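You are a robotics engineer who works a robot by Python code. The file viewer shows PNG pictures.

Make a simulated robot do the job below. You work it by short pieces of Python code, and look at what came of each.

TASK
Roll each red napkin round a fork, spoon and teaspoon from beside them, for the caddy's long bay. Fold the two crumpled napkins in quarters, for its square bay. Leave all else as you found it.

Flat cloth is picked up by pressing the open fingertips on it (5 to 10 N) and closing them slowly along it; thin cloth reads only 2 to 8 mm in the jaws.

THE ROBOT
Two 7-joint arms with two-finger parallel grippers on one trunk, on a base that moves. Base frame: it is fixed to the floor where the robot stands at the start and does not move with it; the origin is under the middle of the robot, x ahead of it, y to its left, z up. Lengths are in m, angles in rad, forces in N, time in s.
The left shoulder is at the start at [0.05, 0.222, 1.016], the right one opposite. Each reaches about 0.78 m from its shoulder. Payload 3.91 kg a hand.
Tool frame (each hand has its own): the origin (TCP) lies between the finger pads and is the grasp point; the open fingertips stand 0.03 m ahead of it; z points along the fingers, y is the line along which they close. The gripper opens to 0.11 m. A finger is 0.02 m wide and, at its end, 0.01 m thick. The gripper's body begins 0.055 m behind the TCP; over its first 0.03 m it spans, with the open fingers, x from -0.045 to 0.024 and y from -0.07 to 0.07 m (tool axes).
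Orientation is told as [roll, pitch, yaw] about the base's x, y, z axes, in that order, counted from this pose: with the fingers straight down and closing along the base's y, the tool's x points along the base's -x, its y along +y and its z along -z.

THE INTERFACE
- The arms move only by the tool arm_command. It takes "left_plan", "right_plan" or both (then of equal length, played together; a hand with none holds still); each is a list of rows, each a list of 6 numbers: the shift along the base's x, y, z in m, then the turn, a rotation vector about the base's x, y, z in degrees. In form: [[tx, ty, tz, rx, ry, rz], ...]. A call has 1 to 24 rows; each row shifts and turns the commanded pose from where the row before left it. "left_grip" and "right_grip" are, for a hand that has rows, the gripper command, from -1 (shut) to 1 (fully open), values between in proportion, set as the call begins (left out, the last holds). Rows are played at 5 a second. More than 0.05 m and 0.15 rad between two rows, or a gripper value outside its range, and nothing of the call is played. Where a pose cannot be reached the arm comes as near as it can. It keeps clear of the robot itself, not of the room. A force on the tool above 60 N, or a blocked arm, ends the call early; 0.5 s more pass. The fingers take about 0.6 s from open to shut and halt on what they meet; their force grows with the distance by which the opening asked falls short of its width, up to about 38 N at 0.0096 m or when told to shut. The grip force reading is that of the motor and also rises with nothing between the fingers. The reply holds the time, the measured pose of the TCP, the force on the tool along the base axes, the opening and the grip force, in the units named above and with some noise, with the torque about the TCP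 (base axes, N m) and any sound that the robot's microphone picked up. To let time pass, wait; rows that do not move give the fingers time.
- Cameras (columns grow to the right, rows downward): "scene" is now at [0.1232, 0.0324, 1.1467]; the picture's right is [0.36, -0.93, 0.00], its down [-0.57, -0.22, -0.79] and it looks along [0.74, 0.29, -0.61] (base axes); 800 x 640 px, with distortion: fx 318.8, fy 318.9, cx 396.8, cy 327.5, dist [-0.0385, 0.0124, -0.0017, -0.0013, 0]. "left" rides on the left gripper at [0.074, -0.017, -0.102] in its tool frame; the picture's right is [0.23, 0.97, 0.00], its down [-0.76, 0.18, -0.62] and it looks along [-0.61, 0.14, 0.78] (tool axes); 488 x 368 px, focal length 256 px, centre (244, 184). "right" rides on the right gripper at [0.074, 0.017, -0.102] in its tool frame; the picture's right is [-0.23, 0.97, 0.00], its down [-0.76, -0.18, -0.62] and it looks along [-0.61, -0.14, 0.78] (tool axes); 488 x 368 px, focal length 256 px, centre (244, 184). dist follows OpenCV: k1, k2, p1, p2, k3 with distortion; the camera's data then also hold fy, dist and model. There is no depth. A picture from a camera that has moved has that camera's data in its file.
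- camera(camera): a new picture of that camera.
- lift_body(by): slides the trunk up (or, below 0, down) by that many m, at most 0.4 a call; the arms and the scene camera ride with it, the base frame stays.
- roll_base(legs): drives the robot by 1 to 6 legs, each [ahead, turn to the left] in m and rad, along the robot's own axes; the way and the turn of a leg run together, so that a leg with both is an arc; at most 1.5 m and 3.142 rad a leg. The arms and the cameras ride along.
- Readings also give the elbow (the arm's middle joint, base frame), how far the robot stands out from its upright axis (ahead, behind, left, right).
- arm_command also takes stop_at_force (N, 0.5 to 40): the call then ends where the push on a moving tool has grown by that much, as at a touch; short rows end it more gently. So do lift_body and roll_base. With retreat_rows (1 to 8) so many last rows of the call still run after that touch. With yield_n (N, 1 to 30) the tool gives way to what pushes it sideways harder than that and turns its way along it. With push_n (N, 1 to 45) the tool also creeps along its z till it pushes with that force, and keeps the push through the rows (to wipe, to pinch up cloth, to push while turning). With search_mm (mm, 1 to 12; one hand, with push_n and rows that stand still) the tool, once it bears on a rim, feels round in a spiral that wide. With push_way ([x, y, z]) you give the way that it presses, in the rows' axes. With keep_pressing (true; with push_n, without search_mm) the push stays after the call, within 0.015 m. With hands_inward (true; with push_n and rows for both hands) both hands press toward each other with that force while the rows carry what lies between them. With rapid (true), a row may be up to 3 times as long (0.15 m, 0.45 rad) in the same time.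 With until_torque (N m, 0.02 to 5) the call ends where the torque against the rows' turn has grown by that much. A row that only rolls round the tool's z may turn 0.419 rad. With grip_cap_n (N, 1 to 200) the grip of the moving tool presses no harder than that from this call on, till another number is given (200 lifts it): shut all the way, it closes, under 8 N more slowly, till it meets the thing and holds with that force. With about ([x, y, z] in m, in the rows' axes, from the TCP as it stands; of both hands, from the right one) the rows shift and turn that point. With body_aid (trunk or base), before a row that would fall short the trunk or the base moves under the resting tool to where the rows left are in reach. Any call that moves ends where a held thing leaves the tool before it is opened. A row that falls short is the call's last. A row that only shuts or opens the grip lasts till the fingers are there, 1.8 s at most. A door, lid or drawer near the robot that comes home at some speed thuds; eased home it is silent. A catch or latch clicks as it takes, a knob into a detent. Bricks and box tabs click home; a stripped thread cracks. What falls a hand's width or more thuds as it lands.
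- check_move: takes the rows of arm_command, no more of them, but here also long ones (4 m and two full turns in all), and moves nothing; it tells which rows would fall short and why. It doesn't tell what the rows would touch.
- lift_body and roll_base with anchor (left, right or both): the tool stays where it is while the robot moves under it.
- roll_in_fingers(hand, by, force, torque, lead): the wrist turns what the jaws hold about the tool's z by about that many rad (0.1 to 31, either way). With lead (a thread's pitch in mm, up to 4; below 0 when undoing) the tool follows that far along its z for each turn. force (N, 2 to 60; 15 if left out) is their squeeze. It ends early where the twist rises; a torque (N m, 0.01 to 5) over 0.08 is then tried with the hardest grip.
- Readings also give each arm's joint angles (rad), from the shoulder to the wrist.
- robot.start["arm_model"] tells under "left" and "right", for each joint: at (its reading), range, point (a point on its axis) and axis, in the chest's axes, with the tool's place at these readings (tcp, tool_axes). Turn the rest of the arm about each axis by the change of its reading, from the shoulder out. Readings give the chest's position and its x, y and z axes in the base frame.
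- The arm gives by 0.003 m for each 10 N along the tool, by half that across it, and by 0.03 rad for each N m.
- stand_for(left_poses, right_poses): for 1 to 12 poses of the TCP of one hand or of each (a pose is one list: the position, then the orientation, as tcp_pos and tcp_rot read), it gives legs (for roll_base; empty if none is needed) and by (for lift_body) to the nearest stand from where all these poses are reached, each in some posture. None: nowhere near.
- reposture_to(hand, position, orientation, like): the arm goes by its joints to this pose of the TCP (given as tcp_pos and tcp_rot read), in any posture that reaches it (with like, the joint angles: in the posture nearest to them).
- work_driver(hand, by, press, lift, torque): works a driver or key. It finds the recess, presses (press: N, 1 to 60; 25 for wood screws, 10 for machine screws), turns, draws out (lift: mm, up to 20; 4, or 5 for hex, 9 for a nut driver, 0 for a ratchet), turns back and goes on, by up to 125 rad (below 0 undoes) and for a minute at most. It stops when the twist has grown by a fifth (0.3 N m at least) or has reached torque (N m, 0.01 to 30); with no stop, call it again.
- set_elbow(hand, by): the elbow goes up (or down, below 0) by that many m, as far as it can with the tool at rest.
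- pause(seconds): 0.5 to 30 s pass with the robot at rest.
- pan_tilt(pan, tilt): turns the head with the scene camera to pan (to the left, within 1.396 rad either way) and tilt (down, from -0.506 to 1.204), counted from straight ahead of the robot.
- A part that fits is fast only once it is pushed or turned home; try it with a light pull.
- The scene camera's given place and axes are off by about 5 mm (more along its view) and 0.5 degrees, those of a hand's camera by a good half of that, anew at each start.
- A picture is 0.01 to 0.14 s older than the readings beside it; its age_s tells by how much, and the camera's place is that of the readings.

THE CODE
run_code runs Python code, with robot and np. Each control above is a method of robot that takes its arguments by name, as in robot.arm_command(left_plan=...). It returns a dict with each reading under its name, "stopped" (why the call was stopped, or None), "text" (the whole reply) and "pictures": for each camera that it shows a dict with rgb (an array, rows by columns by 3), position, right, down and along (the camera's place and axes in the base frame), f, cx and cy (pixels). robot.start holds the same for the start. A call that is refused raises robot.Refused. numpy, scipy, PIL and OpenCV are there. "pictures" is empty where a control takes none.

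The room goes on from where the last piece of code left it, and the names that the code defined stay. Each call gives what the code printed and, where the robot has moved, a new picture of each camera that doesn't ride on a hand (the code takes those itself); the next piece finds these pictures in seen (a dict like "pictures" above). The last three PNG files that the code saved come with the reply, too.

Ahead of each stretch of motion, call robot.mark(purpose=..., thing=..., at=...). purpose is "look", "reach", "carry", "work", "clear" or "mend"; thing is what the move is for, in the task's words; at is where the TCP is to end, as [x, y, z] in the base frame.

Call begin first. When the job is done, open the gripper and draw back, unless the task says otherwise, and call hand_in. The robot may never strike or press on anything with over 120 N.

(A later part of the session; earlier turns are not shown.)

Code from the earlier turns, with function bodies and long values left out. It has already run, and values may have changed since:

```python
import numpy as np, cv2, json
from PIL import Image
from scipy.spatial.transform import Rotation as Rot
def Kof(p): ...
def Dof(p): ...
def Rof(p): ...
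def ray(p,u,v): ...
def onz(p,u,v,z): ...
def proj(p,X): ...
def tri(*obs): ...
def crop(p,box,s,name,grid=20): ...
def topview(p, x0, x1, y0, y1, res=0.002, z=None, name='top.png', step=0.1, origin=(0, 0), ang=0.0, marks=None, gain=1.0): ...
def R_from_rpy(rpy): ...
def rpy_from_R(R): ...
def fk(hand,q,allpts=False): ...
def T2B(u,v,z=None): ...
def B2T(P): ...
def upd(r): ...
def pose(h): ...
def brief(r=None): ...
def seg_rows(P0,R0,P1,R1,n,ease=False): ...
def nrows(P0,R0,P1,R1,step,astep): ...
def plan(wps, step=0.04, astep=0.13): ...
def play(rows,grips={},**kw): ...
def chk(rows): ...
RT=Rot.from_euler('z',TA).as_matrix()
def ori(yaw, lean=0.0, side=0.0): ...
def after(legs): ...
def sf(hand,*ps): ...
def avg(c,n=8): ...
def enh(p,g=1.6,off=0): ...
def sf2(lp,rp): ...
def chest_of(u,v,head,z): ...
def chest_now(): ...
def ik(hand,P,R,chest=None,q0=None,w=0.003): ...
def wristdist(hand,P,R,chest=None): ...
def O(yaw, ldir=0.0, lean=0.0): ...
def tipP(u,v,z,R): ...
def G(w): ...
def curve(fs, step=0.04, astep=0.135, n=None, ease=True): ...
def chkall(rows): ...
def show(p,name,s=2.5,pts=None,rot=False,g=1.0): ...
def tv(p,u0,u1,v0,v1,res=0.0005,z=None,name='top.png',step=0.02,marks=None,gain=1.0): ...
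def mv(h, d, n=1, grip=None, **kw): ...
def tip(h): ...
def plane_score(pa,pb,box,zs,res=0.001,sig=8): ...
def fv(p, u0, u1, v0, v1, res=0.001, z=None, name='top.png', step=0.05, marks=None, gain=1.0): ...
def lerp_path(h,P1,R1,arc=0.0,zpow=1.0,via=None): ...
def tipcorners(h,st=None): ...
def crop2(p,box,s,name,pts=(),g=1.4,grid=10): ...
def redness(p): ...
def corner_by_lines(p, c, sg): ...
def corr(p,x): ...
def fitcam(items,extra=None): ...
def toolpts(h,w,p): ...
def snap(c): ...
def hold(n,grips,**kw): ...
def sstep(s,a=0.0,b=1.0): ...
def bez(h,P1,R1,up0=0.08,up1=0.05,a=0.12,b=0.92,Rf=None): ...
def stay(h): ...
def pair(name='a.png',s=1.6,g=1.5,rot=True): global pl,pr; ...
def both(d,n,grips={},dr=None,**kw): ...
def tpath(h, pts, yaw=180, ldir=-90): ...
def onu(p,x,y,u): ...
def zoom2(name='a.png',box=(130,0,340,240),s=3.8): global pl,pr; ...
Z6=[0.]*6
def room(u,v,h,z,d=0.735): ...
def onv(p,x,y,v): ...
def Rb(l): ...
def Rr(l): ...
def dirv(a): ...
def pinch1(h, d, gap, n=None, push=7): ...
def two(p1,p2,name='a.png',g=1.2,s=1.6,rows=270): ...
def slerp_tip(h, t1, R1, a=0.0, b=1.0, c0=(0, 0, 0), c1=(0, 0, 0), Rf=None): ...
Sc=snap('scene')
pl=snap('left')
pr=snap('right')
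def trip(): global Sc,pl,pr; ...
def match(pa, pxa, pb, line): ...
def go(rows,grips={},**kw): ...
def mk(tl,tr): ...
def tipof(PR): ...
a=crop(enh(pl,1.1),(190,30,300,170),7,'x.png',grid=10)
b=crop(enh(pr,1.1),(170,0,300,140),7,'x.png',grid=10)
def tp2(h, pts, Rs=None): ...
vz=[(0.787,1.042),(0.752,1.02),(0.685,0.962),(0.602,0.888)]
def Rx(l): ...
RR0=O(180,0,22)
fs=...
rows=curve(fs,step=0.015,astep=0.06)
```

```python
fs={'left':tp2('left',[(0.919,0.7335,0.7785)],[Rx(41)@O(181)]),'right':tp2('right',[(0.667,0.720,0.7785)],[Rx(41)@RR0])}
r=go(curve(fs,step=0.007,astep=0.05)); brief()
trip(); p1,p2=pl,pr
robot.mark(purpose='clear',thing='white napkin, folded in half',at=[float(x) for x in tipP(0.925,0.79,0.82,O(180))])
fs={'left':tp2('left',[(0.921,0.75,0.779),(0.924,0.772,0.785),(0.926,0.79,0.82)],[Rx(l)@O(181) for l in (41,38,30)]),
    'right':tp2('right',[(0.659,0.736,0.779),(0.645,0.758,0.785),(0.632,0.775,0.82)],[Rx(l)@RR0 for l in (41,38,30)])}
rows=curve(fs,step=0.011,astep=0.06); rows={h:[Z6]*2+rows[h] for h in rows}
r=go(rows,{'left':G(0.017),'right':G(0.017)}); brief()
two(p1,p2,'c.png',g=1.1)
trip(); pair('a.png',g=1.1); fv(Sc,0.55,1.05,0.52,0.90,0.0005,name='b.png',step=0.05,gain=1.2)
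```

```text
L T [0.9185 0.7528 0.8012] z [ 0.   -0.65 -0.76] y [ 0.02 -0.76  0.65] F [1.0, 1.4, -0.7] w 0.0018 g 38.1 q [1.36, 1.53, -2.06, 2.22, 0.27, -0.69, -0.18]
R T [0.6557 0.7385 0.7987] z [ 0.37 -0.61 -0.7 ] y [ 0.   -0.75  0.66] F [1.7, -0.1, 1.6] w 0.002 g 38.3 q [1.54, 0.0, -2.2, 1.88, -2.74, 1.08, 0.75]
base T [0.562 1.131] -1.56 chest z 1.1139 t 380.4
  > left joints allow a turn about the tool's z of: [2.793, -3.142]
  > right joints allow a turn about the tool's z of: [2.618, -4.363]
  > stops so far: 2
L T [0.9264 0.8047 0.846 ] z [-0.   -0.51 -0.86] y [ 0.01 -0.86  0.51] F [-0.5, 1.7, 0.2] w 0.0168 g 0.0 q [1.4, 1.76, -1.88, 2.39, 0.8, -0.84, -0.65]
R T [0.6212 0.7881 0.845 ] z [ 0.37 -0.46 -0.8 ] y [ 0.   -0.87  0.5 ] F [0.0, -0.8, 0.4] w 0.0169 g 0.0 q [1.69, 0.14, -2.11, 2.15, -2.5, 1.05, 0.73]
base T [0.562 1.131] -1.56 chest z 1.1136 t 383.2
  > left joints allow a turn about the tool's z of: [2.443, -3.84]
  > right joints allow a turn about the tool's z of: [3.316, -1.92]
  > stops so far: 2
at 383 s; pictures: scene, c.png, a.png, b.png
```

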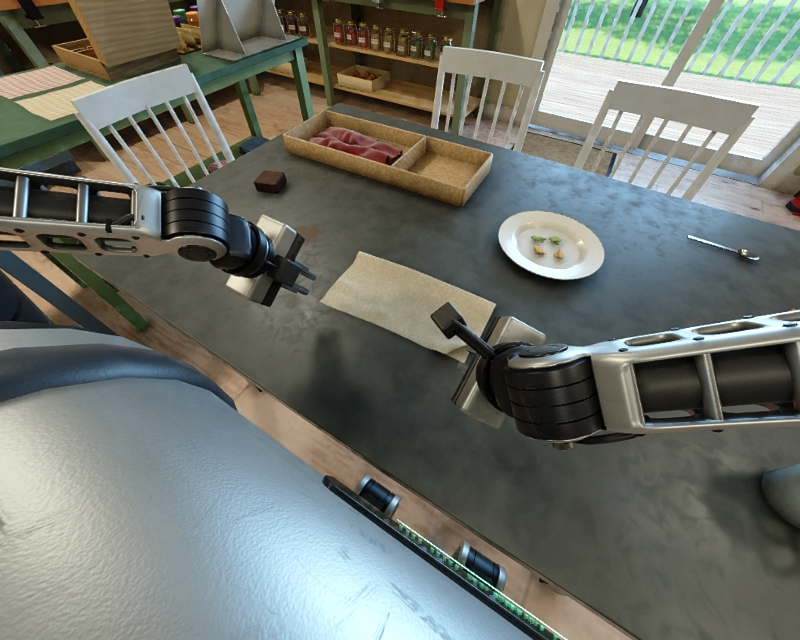

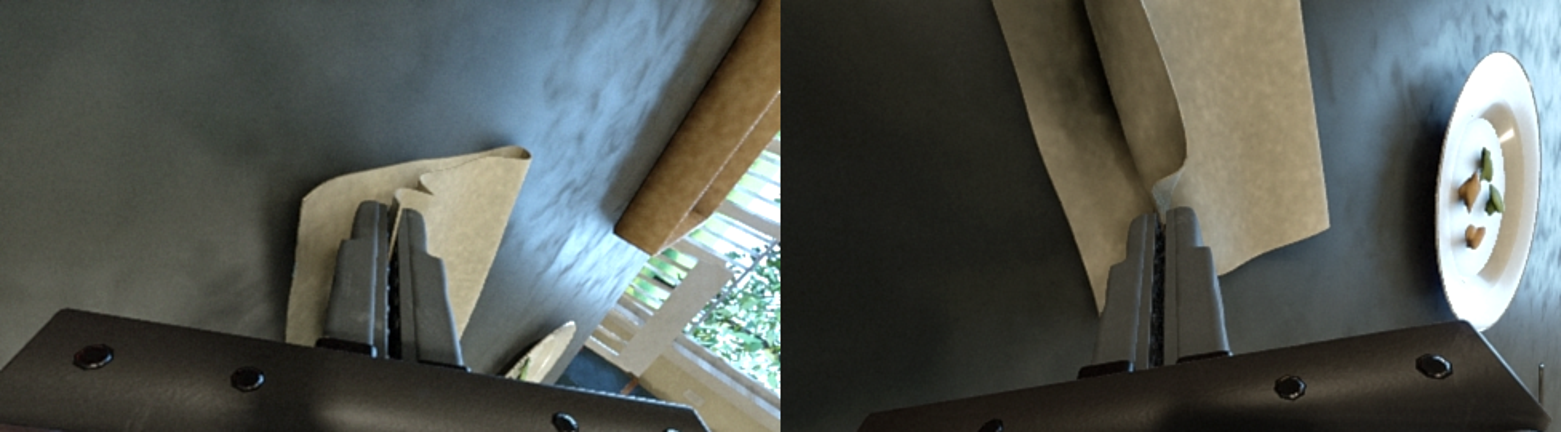

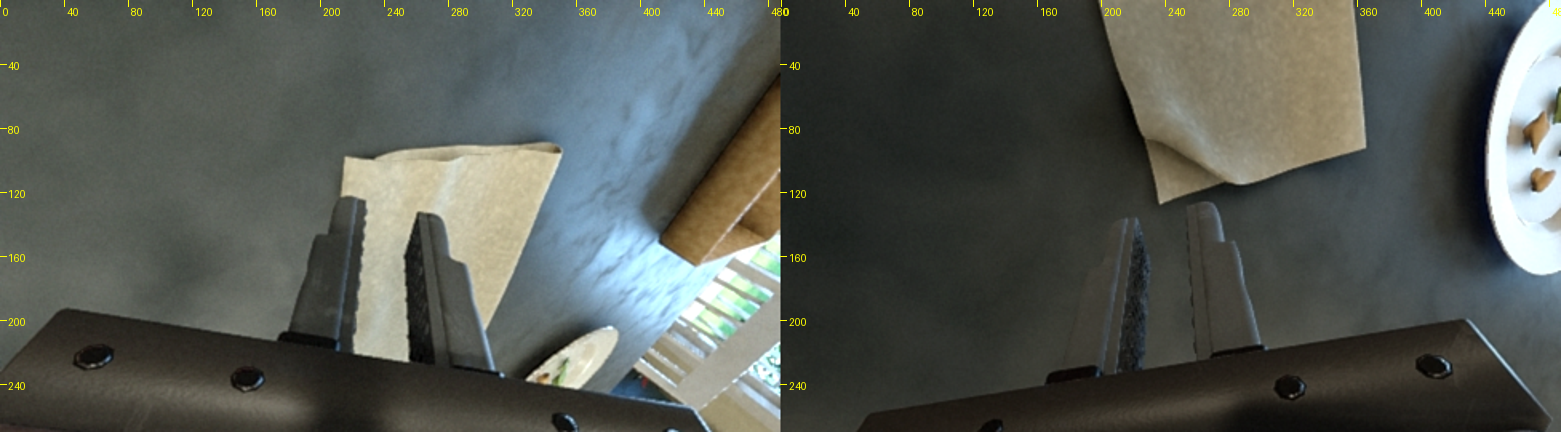

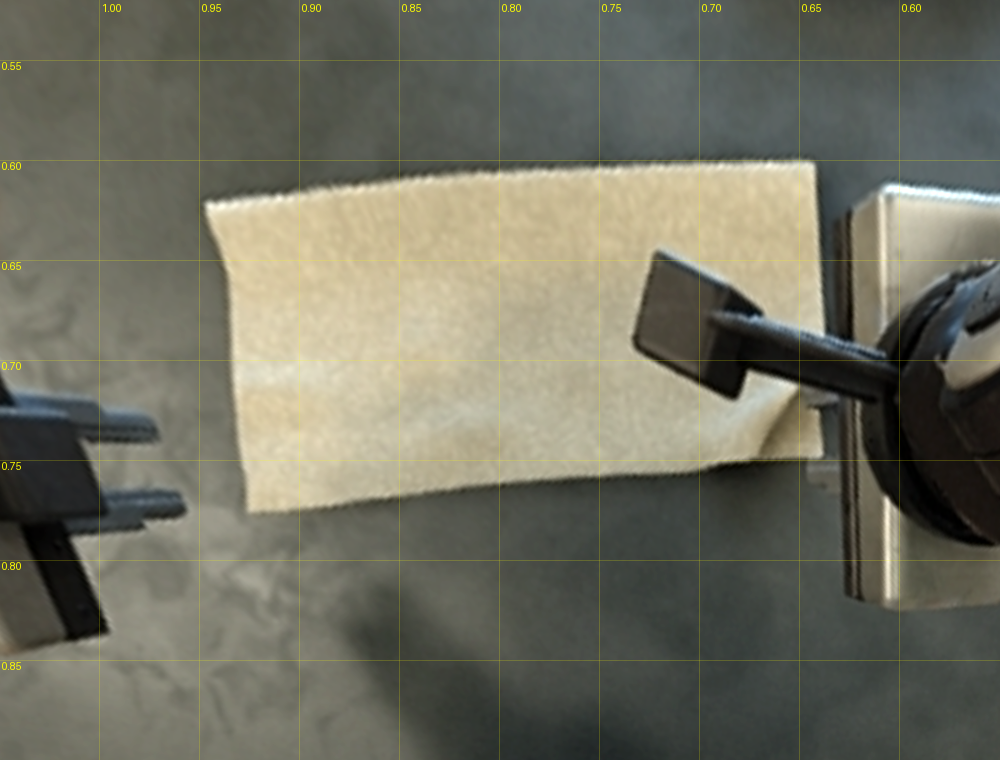

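```python
R2L=O(271.6)
robot.mark(purpose='reach',thing='right end of the half-folded white napkin',at=[float(x) for x in tipP(0.659,0.673,0.763,R2L)])
RRp=O(150,-60,12)
fs={'left':slerp_tip('left',(0.659,0.673,0.80),R2L,c0=(-0.03,-0.04,0.05),c1=(0.03,0.01,0.06),b=0.9),
    'right':slerp_tip('right',(0.43,0.72,0.89),RRp,c0=(-0.10,0,0.04),c1=(0.02,0.0,0.0))}
for s in np.linspace(0,1,6):
    a=tipof(fs['left'](s)); b=tipof(fs['right'](s)); print(round(s,1),a.round(3),b.round(3),round(float(np.linalg.norm(a-b)),3))
rows=curve(fs,step=0.04,astep=0.135); print(len(rows['left']))
r=go(rows,{'left':G(0.045)}); brief()
trip(); pl=avg('left',4); show(pl,'a.png',s=2.2,g=1.2); fv(pl,0.58,0.80,0.57,0.79,0.00025,z=0.763,name='b.png',step=0.02,gain=1.2)
fv(Sc,0.55,1.05,0.52,0.90,0.0005,name='c.png',step=0.05,gain=1.2)
```

```text
0.0 [0.926 0.789 0.82 ] [0.632 0.774 0.821] 0.294
0.2 [0.89  0.763 0.843] [0.575 0.769 0.843] 0.315
0.4 [0.828 0.734 0.852] [0.524 0.755 0.862] 0.305
0.6 [0.757 0.707 0.847] [0.481 0.739 0.877] 0.28
0.8 [0.695 0.685 0.83 ] [0.449 0.726 0.887] 0.256
1.0 [0.659 0.673 0.8  ] [0.43 0.72 0.89] 0.25
14
L T [0.6592 0.6735 0.83  ] z [-0.  0. -1.] y [ 1.    0.03 -0.  ] F [1.9, 1.8, -2.2] w 0.0449 g 0.1 q [1.38, 0.48, -1.62, 1.59, 1.4, -1.44, 1.15]
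R T [0.4256 0.7257 0.9191] z [ 0.11 -0.18 -0.98] y [-0.5  -0.86  0.1 ] F [0.2, -0.6, -0.2] w 0.0169 g 0.0 q [2.05, 0.72, -2.17, 2.11, -1.54, 1.02, 0.27]
base T [0.562 1.131] -1.56 chest z 1.114 t 386.3
  > left joints allow a turn about the tool's z of: [4.014, -1.92]
  > right joints allow a turn about the tool's z of: [2.793, -3.142]
  > stops so far: 2
at 386 s; pictures: scene, a.png, b.png, c.png
```

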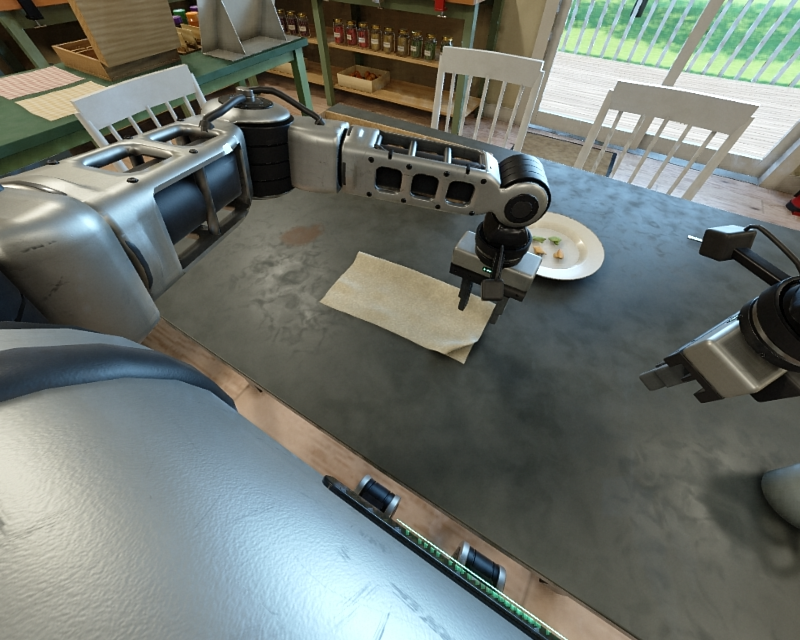

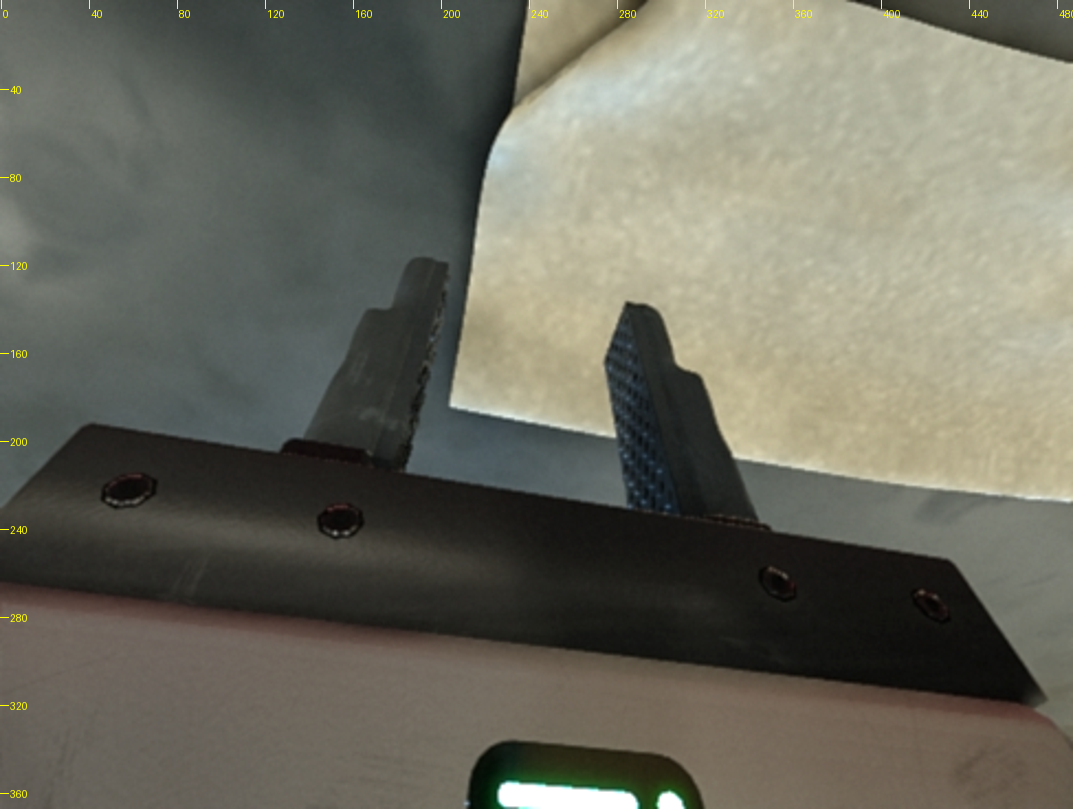

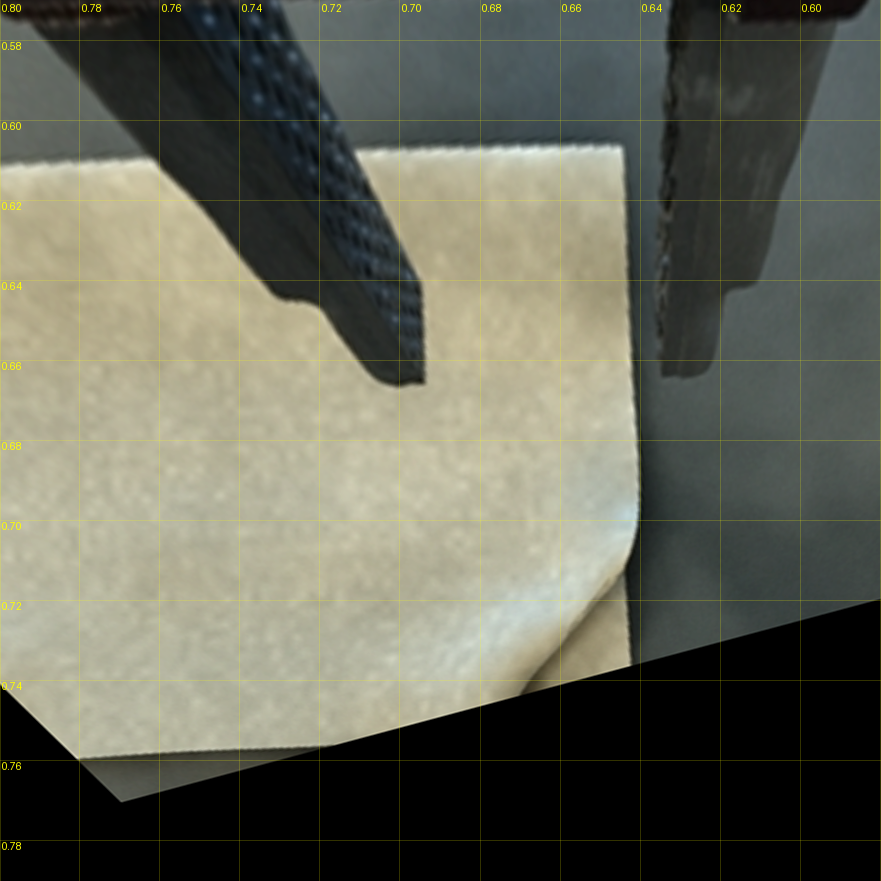

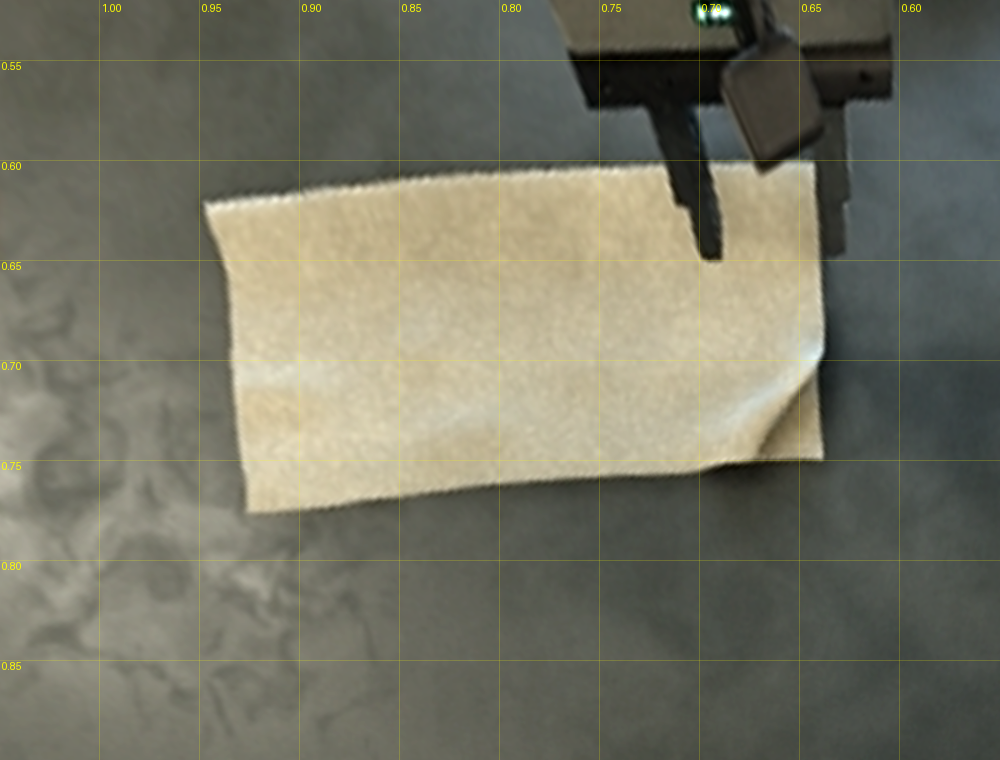

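```python
r=go(curve({'left':slerp_tip('left',(0.6605,0.670,0.7625),R2L,c1=(0,0,0.015))},step=0.012)); brief()
robot.mark(purpose='work',thing='fold the white napkin in quarters',at=[float(x) for x in tipP(0.891,0.683,0.772,R2L)])
p1=snap('left')
r=pinch1('left',dirv(1.6),0.045); brief()
pl=snap('left'); two(p1,pl,g=1.1)
```

```text
L T [0.661  0.6693 0.7925] z [-0. -0. -1.] y [ 1.    0.02 -0.  ] F [-0.6, 2.2, -0.3] w 0.0449 g 0.0 q [1.33, 0.46, -1.67, 1.53, 1.36, -1.36, 1.12]
R T [0.4259 0.7257 0.9186] z [ 0.11 -0.18 -0.98] y [-0.5  -0.86  0.1 ] F [0.3, -0.7, -0.4] w 0.0169 g 0.2 q [2.05, 0.72, -2.17, 2.11, -1.54, 1.02, 0.27]
base T [0.562 1.131] -1.56 chest z 1.1129 t 387.7
  > left joints allow a turn about the tool's z of: [4.014, -1.92]
  > stops so far: 2
L T [0.6817 0.6698 0.7907] z [-0.   -0.01 -1.  ] y [ 1.    0.02 -0.  ] F [-1.6, 1.5, 5.4] w 0.0108 g 11.6 q [1.33, 0.52, -1.66, 1.56, 1.35, -1.35, 1.09]
R T [0.4258 0.7262 0.9187] z [ 0.11 -0.18 -0.98] y [-0.5  -0.86  0.1 ] F [0.7, 0.3, 0.2] w 0.0169 g 0.0 q [2.05, 0.72, -2.17, 2.11, -1.54, 1.02, 0.27]
base T [0.562 1.131] -1.56 chest z 1.1129 t 391.1
  > left joints allow a turn about the tool's z of: [4.014, -1.92]
  > stops so far: 2
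at 391 s; pictures: scene, a.png
```

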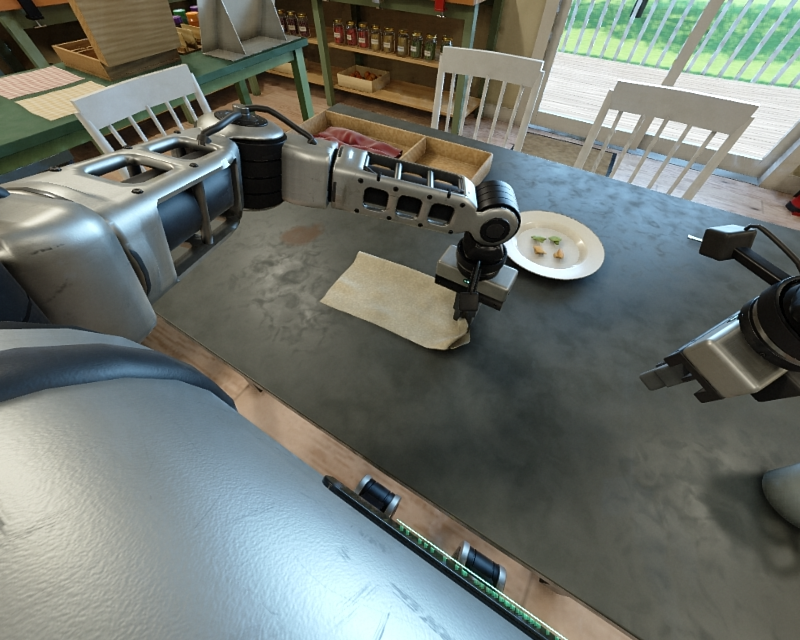

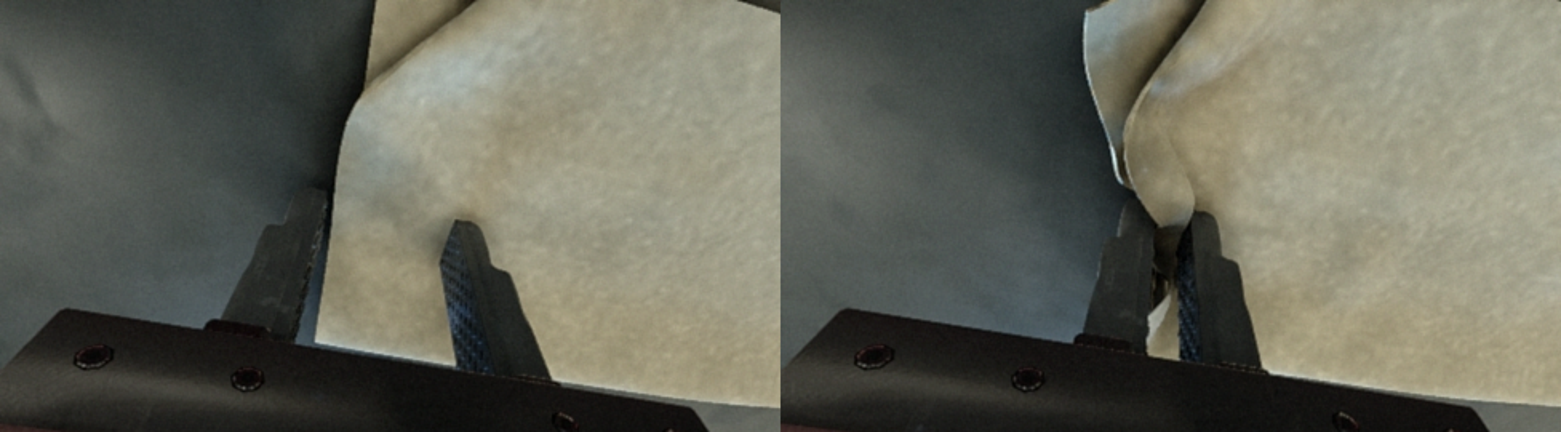

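```python
r=play({'left':[Z6]+[[0,0,0.003,0,0,0]]*2},{'left':-1},grip_cap_n=22); brief()
f=tp2('left',[(0.70,0.671,0.803),(0.742,0.673,0.846),(0.785,0.676,0.861)],[O(272)]*3)
r=go(curve({'left':f},step=0.016)); brief()
trip(); show(pl,'a.png',s=2.2,g=1.1); crop(enh(Sc,1.2),(300,200,500,380),6,'b.png',grid=10)
```

```text
L T [0.6833 0.6707 0.7923] z [-0. -0. -1.] y [ 1.    0.02 -0.  ] F [0.8, 2.3, -0.2] w 0.0023 g 28.0 q [1.33, 0.52, -1.66, 1.57, 1.36, -1.36, 1.09]
R T [0.426  0.7258 0.9187] z [ 0.11 -0.18 -0.98] y [-0.5  -0.86  0.1 ] F [0.6, 0.4, 0.2] w 0.0169 g 0.0 q [2.06, 0.72, -2.17, 2.11, -1.54, 1.02, 0.27]
base T [0.562 1.131] -1.56 chest z 1.1128 t 392.3
  > left joints allow a turn about the tool's z of: [4.014, -1.92]
  > stops so far: 2
L T [0.7851 0.6757 0.891 ] z [ 0.  0. -1.] y [1.   0.04 0.  ] F [2.1, 2.4, -0.4] w 0.0023 g 23.1 q [1.48, 0.84, -1.56, 1.74, 1.5, -1.53, 0.93]
R T [0.4259 0.7257 0.9186] z [ 0.11 -0.18 -0.98] y [-0.5  -0.86  0.1 ] F [0.6, -0.2, 0.6] w 0.0169 g 0.1 q [2.05, 0.72, -2.17, 2.11, -1.54, 1.01, 0.27]
base T [0.562 1.131] -1.56 chest z 1.1143 t 394.9
  > left joints allow a turn about the tool's z of: [3.84, -2.094]
  > stops so far: 2
at 395 s; pictures: scene, a.png, b.png
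```

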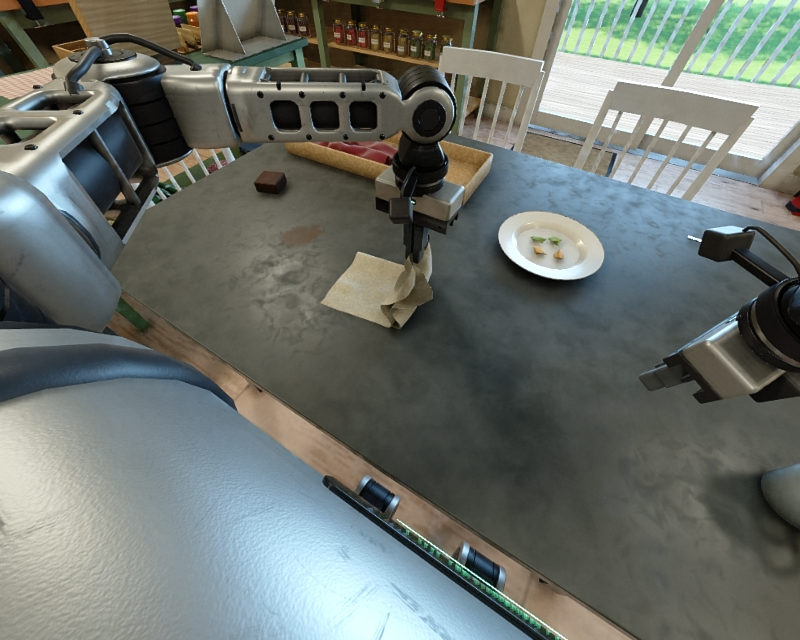

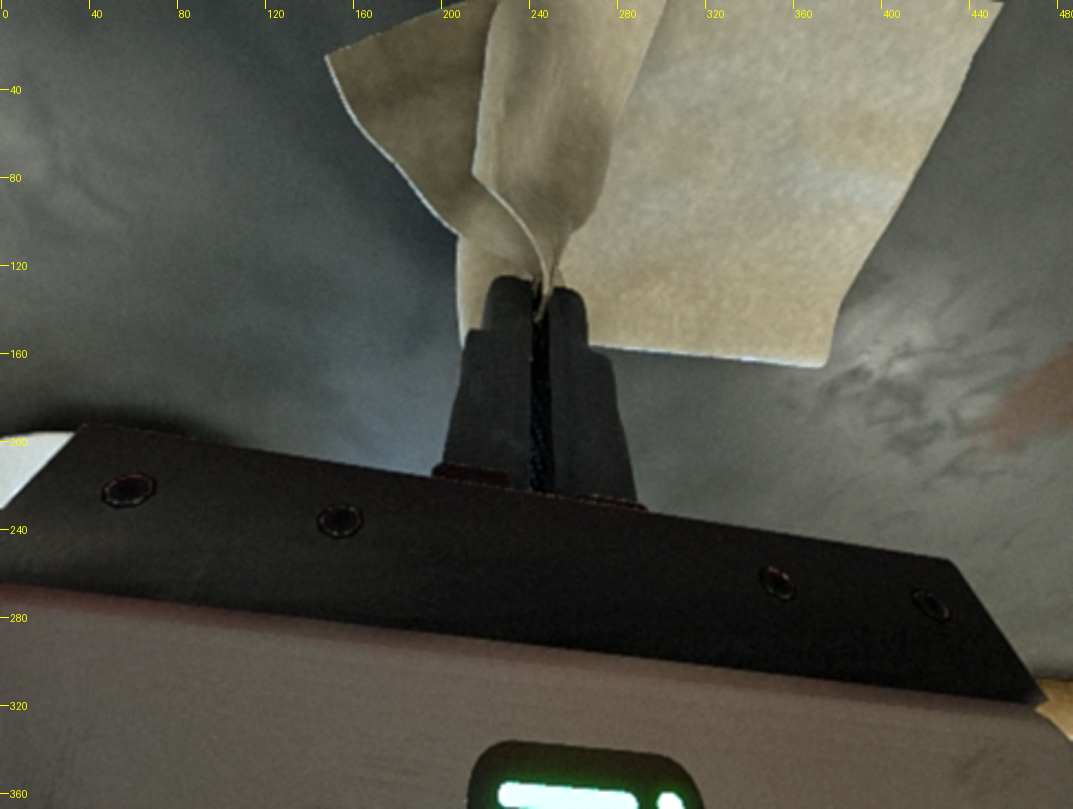

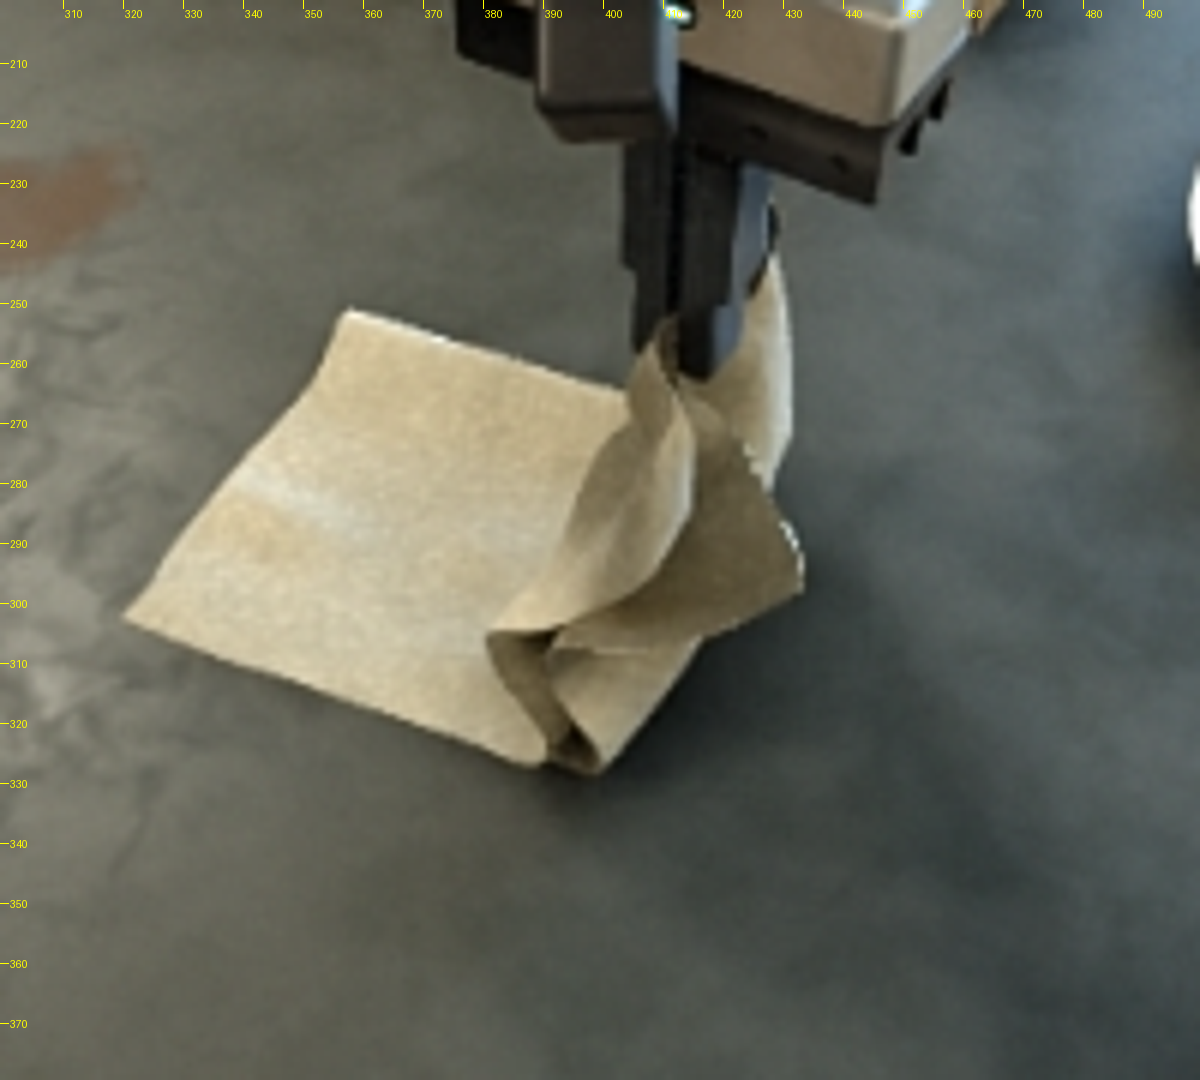

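```python
trip(); X,e=tri((Sc,433.3,298),(pl,148,25)); print('outer corner',B2T(X).round(3),e)
X,e=tri((Sc,414.5,273),(pl,214.5,78)); print('inner edge kink',B2T(X).round(3),e)
for px in [(381,305),(399,328),(390,327)]: print(px,[B2T(onz(Sc,*px,z)).round(3).tolist() for z in (0.765,0.79,0.81,0.83)])
show(pr,'a.png',s=2.2,g=1.3); Sc=avg('scene',8); crop(enh(Sc,1.3),(370,245,445,335),13,'b.png',grid=10)
```

```text
outer corner [0.724 0.715 0.837] [0.0016, 0.0016]
inner edge kink [0.764 0.708 0.865] [0.0005, 0.0005]
(381, 305) [[0.821, 0.723, 0.765], [0.808, 0.74, 0.79], [0.798, 0.753, 0.81], [0.788, 0.766, 0.83]]
(399, 328) [[0.765, 0.749, 0.765], [0.755, 0.764, 0.79], [0.748, 0.776, 0.81], [0.74, 0.788, 0.83]]
(390, 327) [[0.779, 0.756, 0.765], [0.769, 0.77, 0.79], [0.761, 0.782, 0.81], [0.753, 0.794, 0.83]]
at 395 s; pictures: a.png, b.png
```

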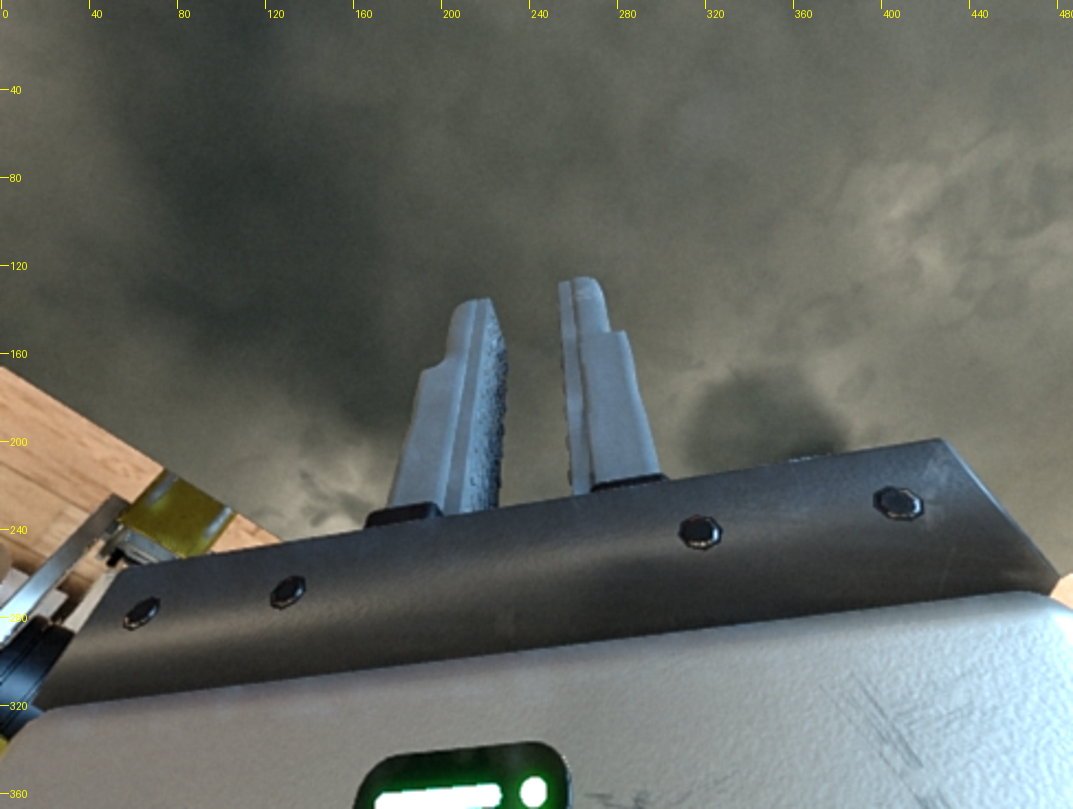

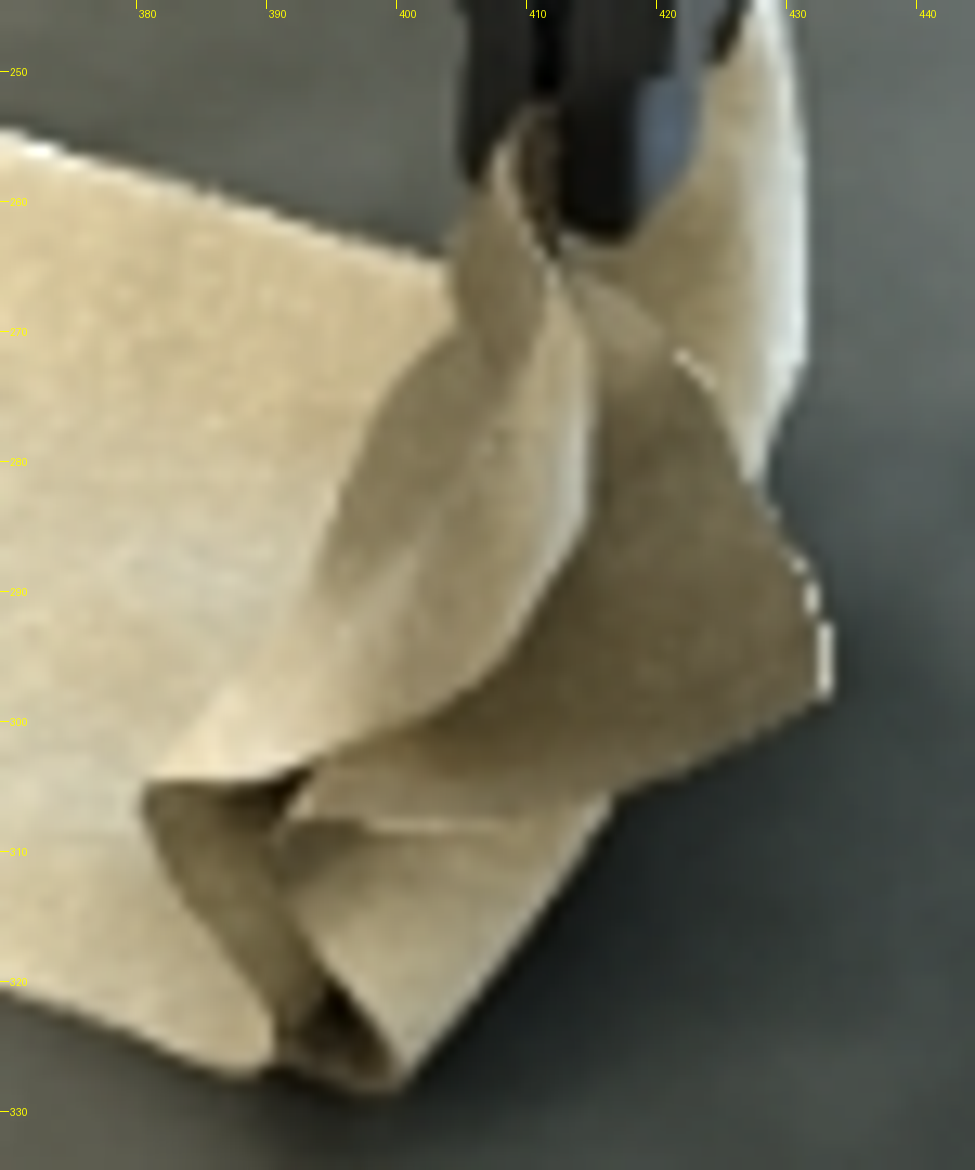

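```python
def RL2(l,y=272): return O(y,y-90,l)
f=tp2('left',[(0.812,0.678,0.864),(0.848,0.681,0.842),(0.876,0.683,0.808)],[RL2(32,268),RL2(48,268),RL2(48,272)])
r=go(curve({'left':f},step=0.014,astep=0.11)); brief()
trip(); show(pl,'a.png',s=2.2,g=1.1); crop(enh(Sc,1.2),(290,220,450,350),8,'b.png',grid=10)
```

```text
L T [0.8978 0.6842 0.8274] z [-0.74 -0.03 -0.67] y [ 0.67  0.02 -0.74] F [3.8, 0.9, -0.3] w 0.0023 g 22.8 q [1.03, 1.15, -1.34, 1.27, 2.33, -1.26, -0.15]
R T [0.4259 0.7257 0.9186] z [ 0.11 -0.18 -0.98] y [-0.5  -0.86  0.1 ] F [-0.8, -1.2, -0.6] w 0.0169 g 0.0 q [2.05, 0.72, -2.17, 2.11, -1.54, 1.02, 0.27]
base T [0.562 1.131] -1.56 chest z 1.1133 t 398.3
  > left joints allow a turn about the tool's z of: [2.967, -3.316]
  > stops so far: 2
at 398 s; pictures: scene, a.png, b.png
```

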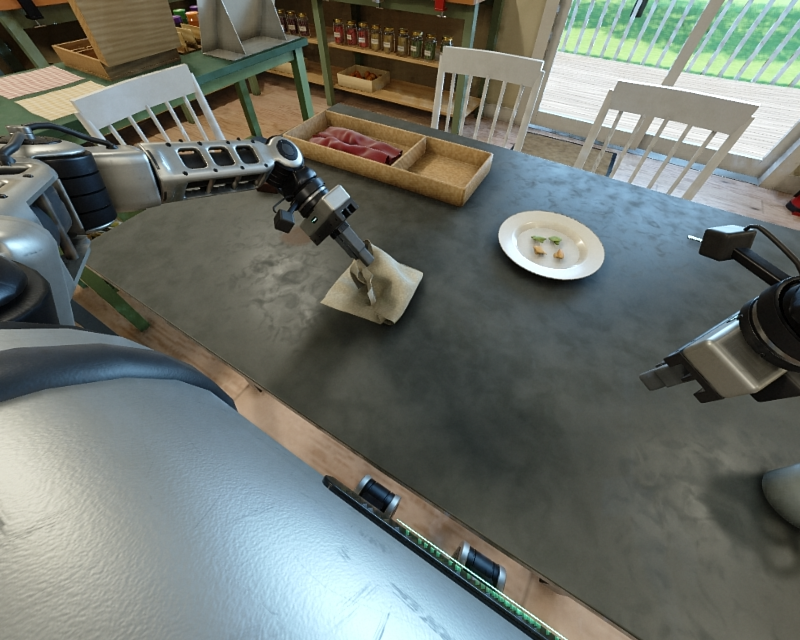

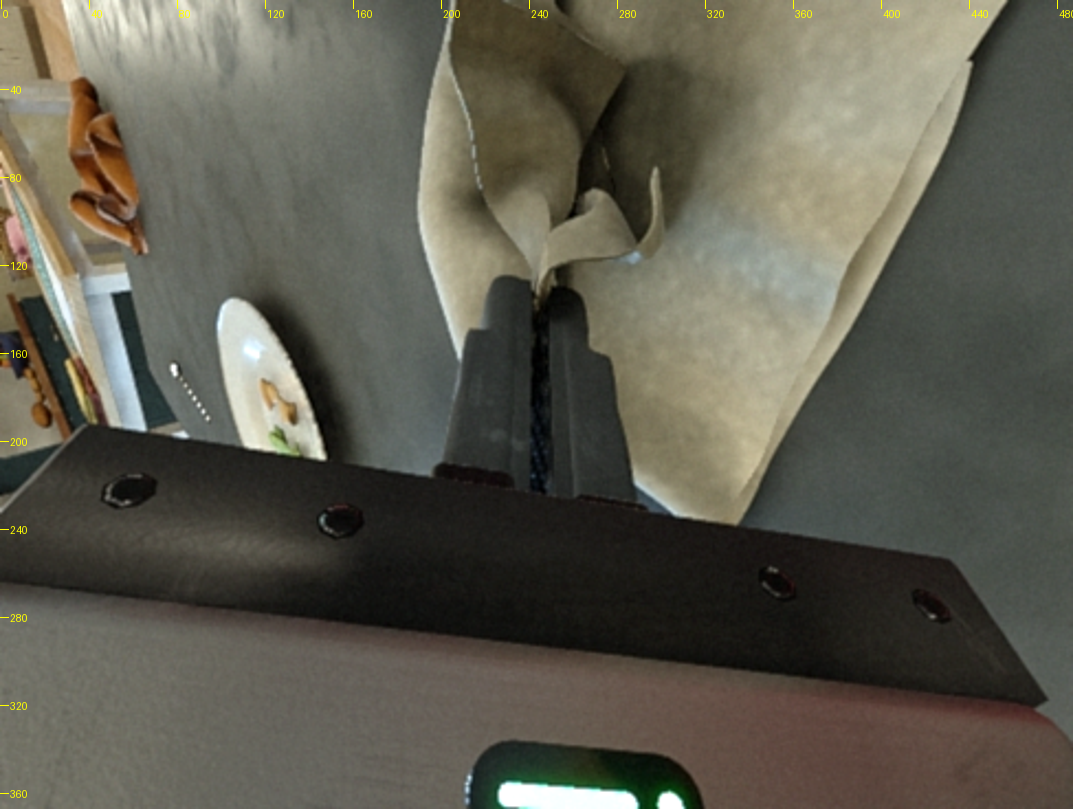

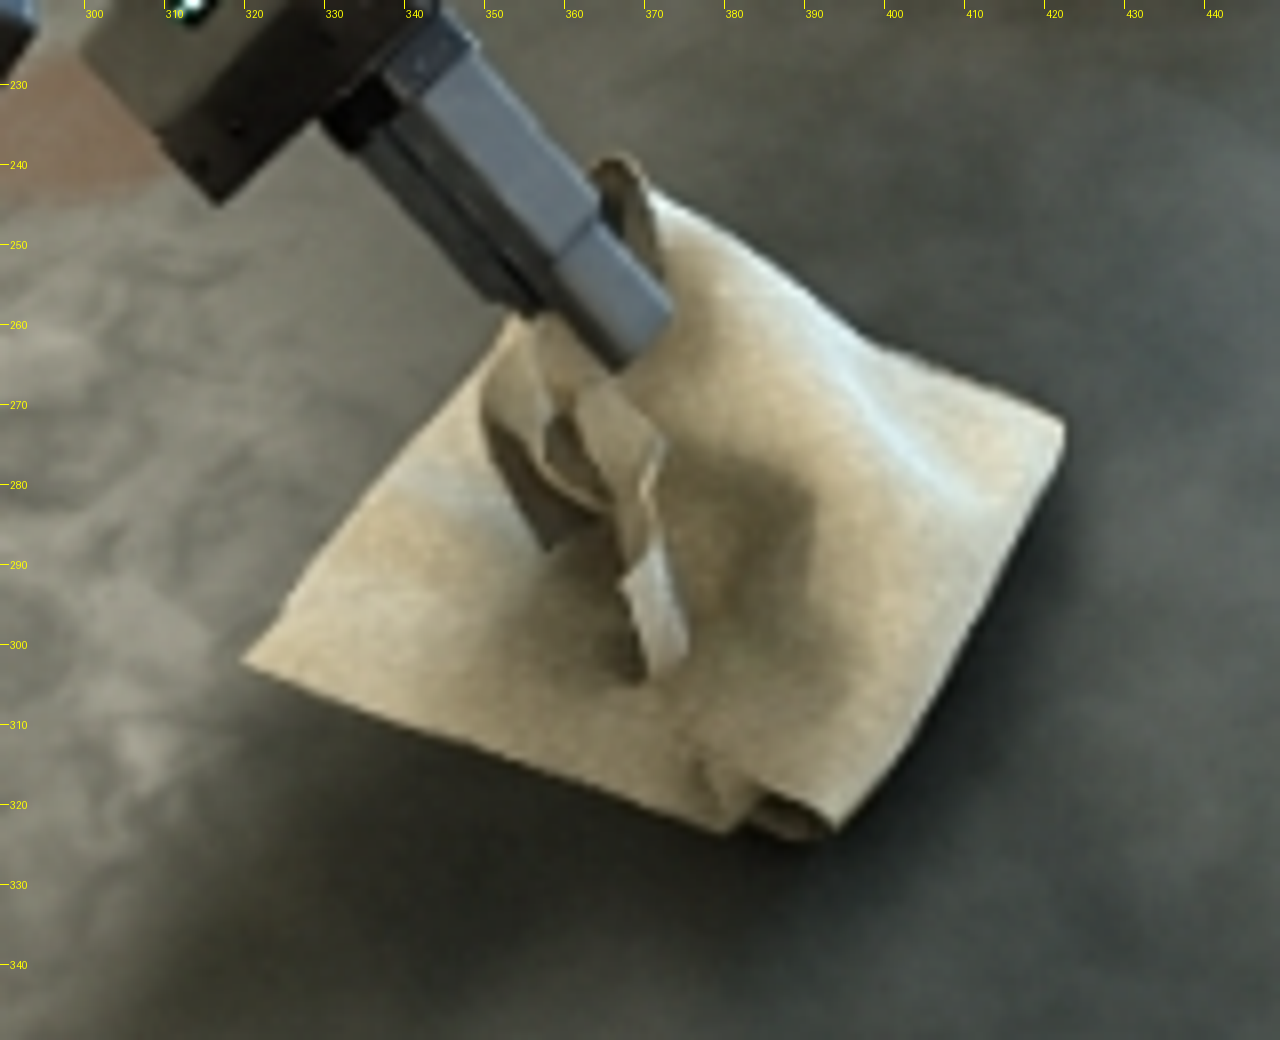

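```python
Sc=avg('scene',8); pl=avg('left',4)
X,e=tri((Sc,358,288),(pl,298,76)); print('inner corner',B2T(X).round(3),e)
X,e=tri((Sc,349.5,270),(pl,295,115)); print('inner bend',B2T(X).round(3),e)
X,e=tri((Sc,369.5,305),(pl,284,32)); print('outer kink',B2T(X).round(3),e)
X,e=tri((Sc,367,292),(pl,205,10)); print('outer corner?',B2T(X).round(3),e)
crop(enh(pl,1.25),(180,0,330,150),7,'a.png',grid=10); crop(enh(Sc,1.3),(335,245,405,330),13,'b.png',grid=10)
fv(Sc,0.70,1.0,0.56,0.82,0.0003,z=0.764,name='c.png',step=0.02,gain=1.2)
```

```text
inner corner [0.875 0.72  0.774] [0.0005, 0.0005]
inner bend [0.898 0.711 0.801] [0.0009, 0.0009]
outer kink [0.842 0.733 0.758] [0.0018, 0.0018]
outer corner? [0.834 0.74  0.811] [0.0029, 0.0029]
at 398 s; pictures: a.png, b.png, c.png
```

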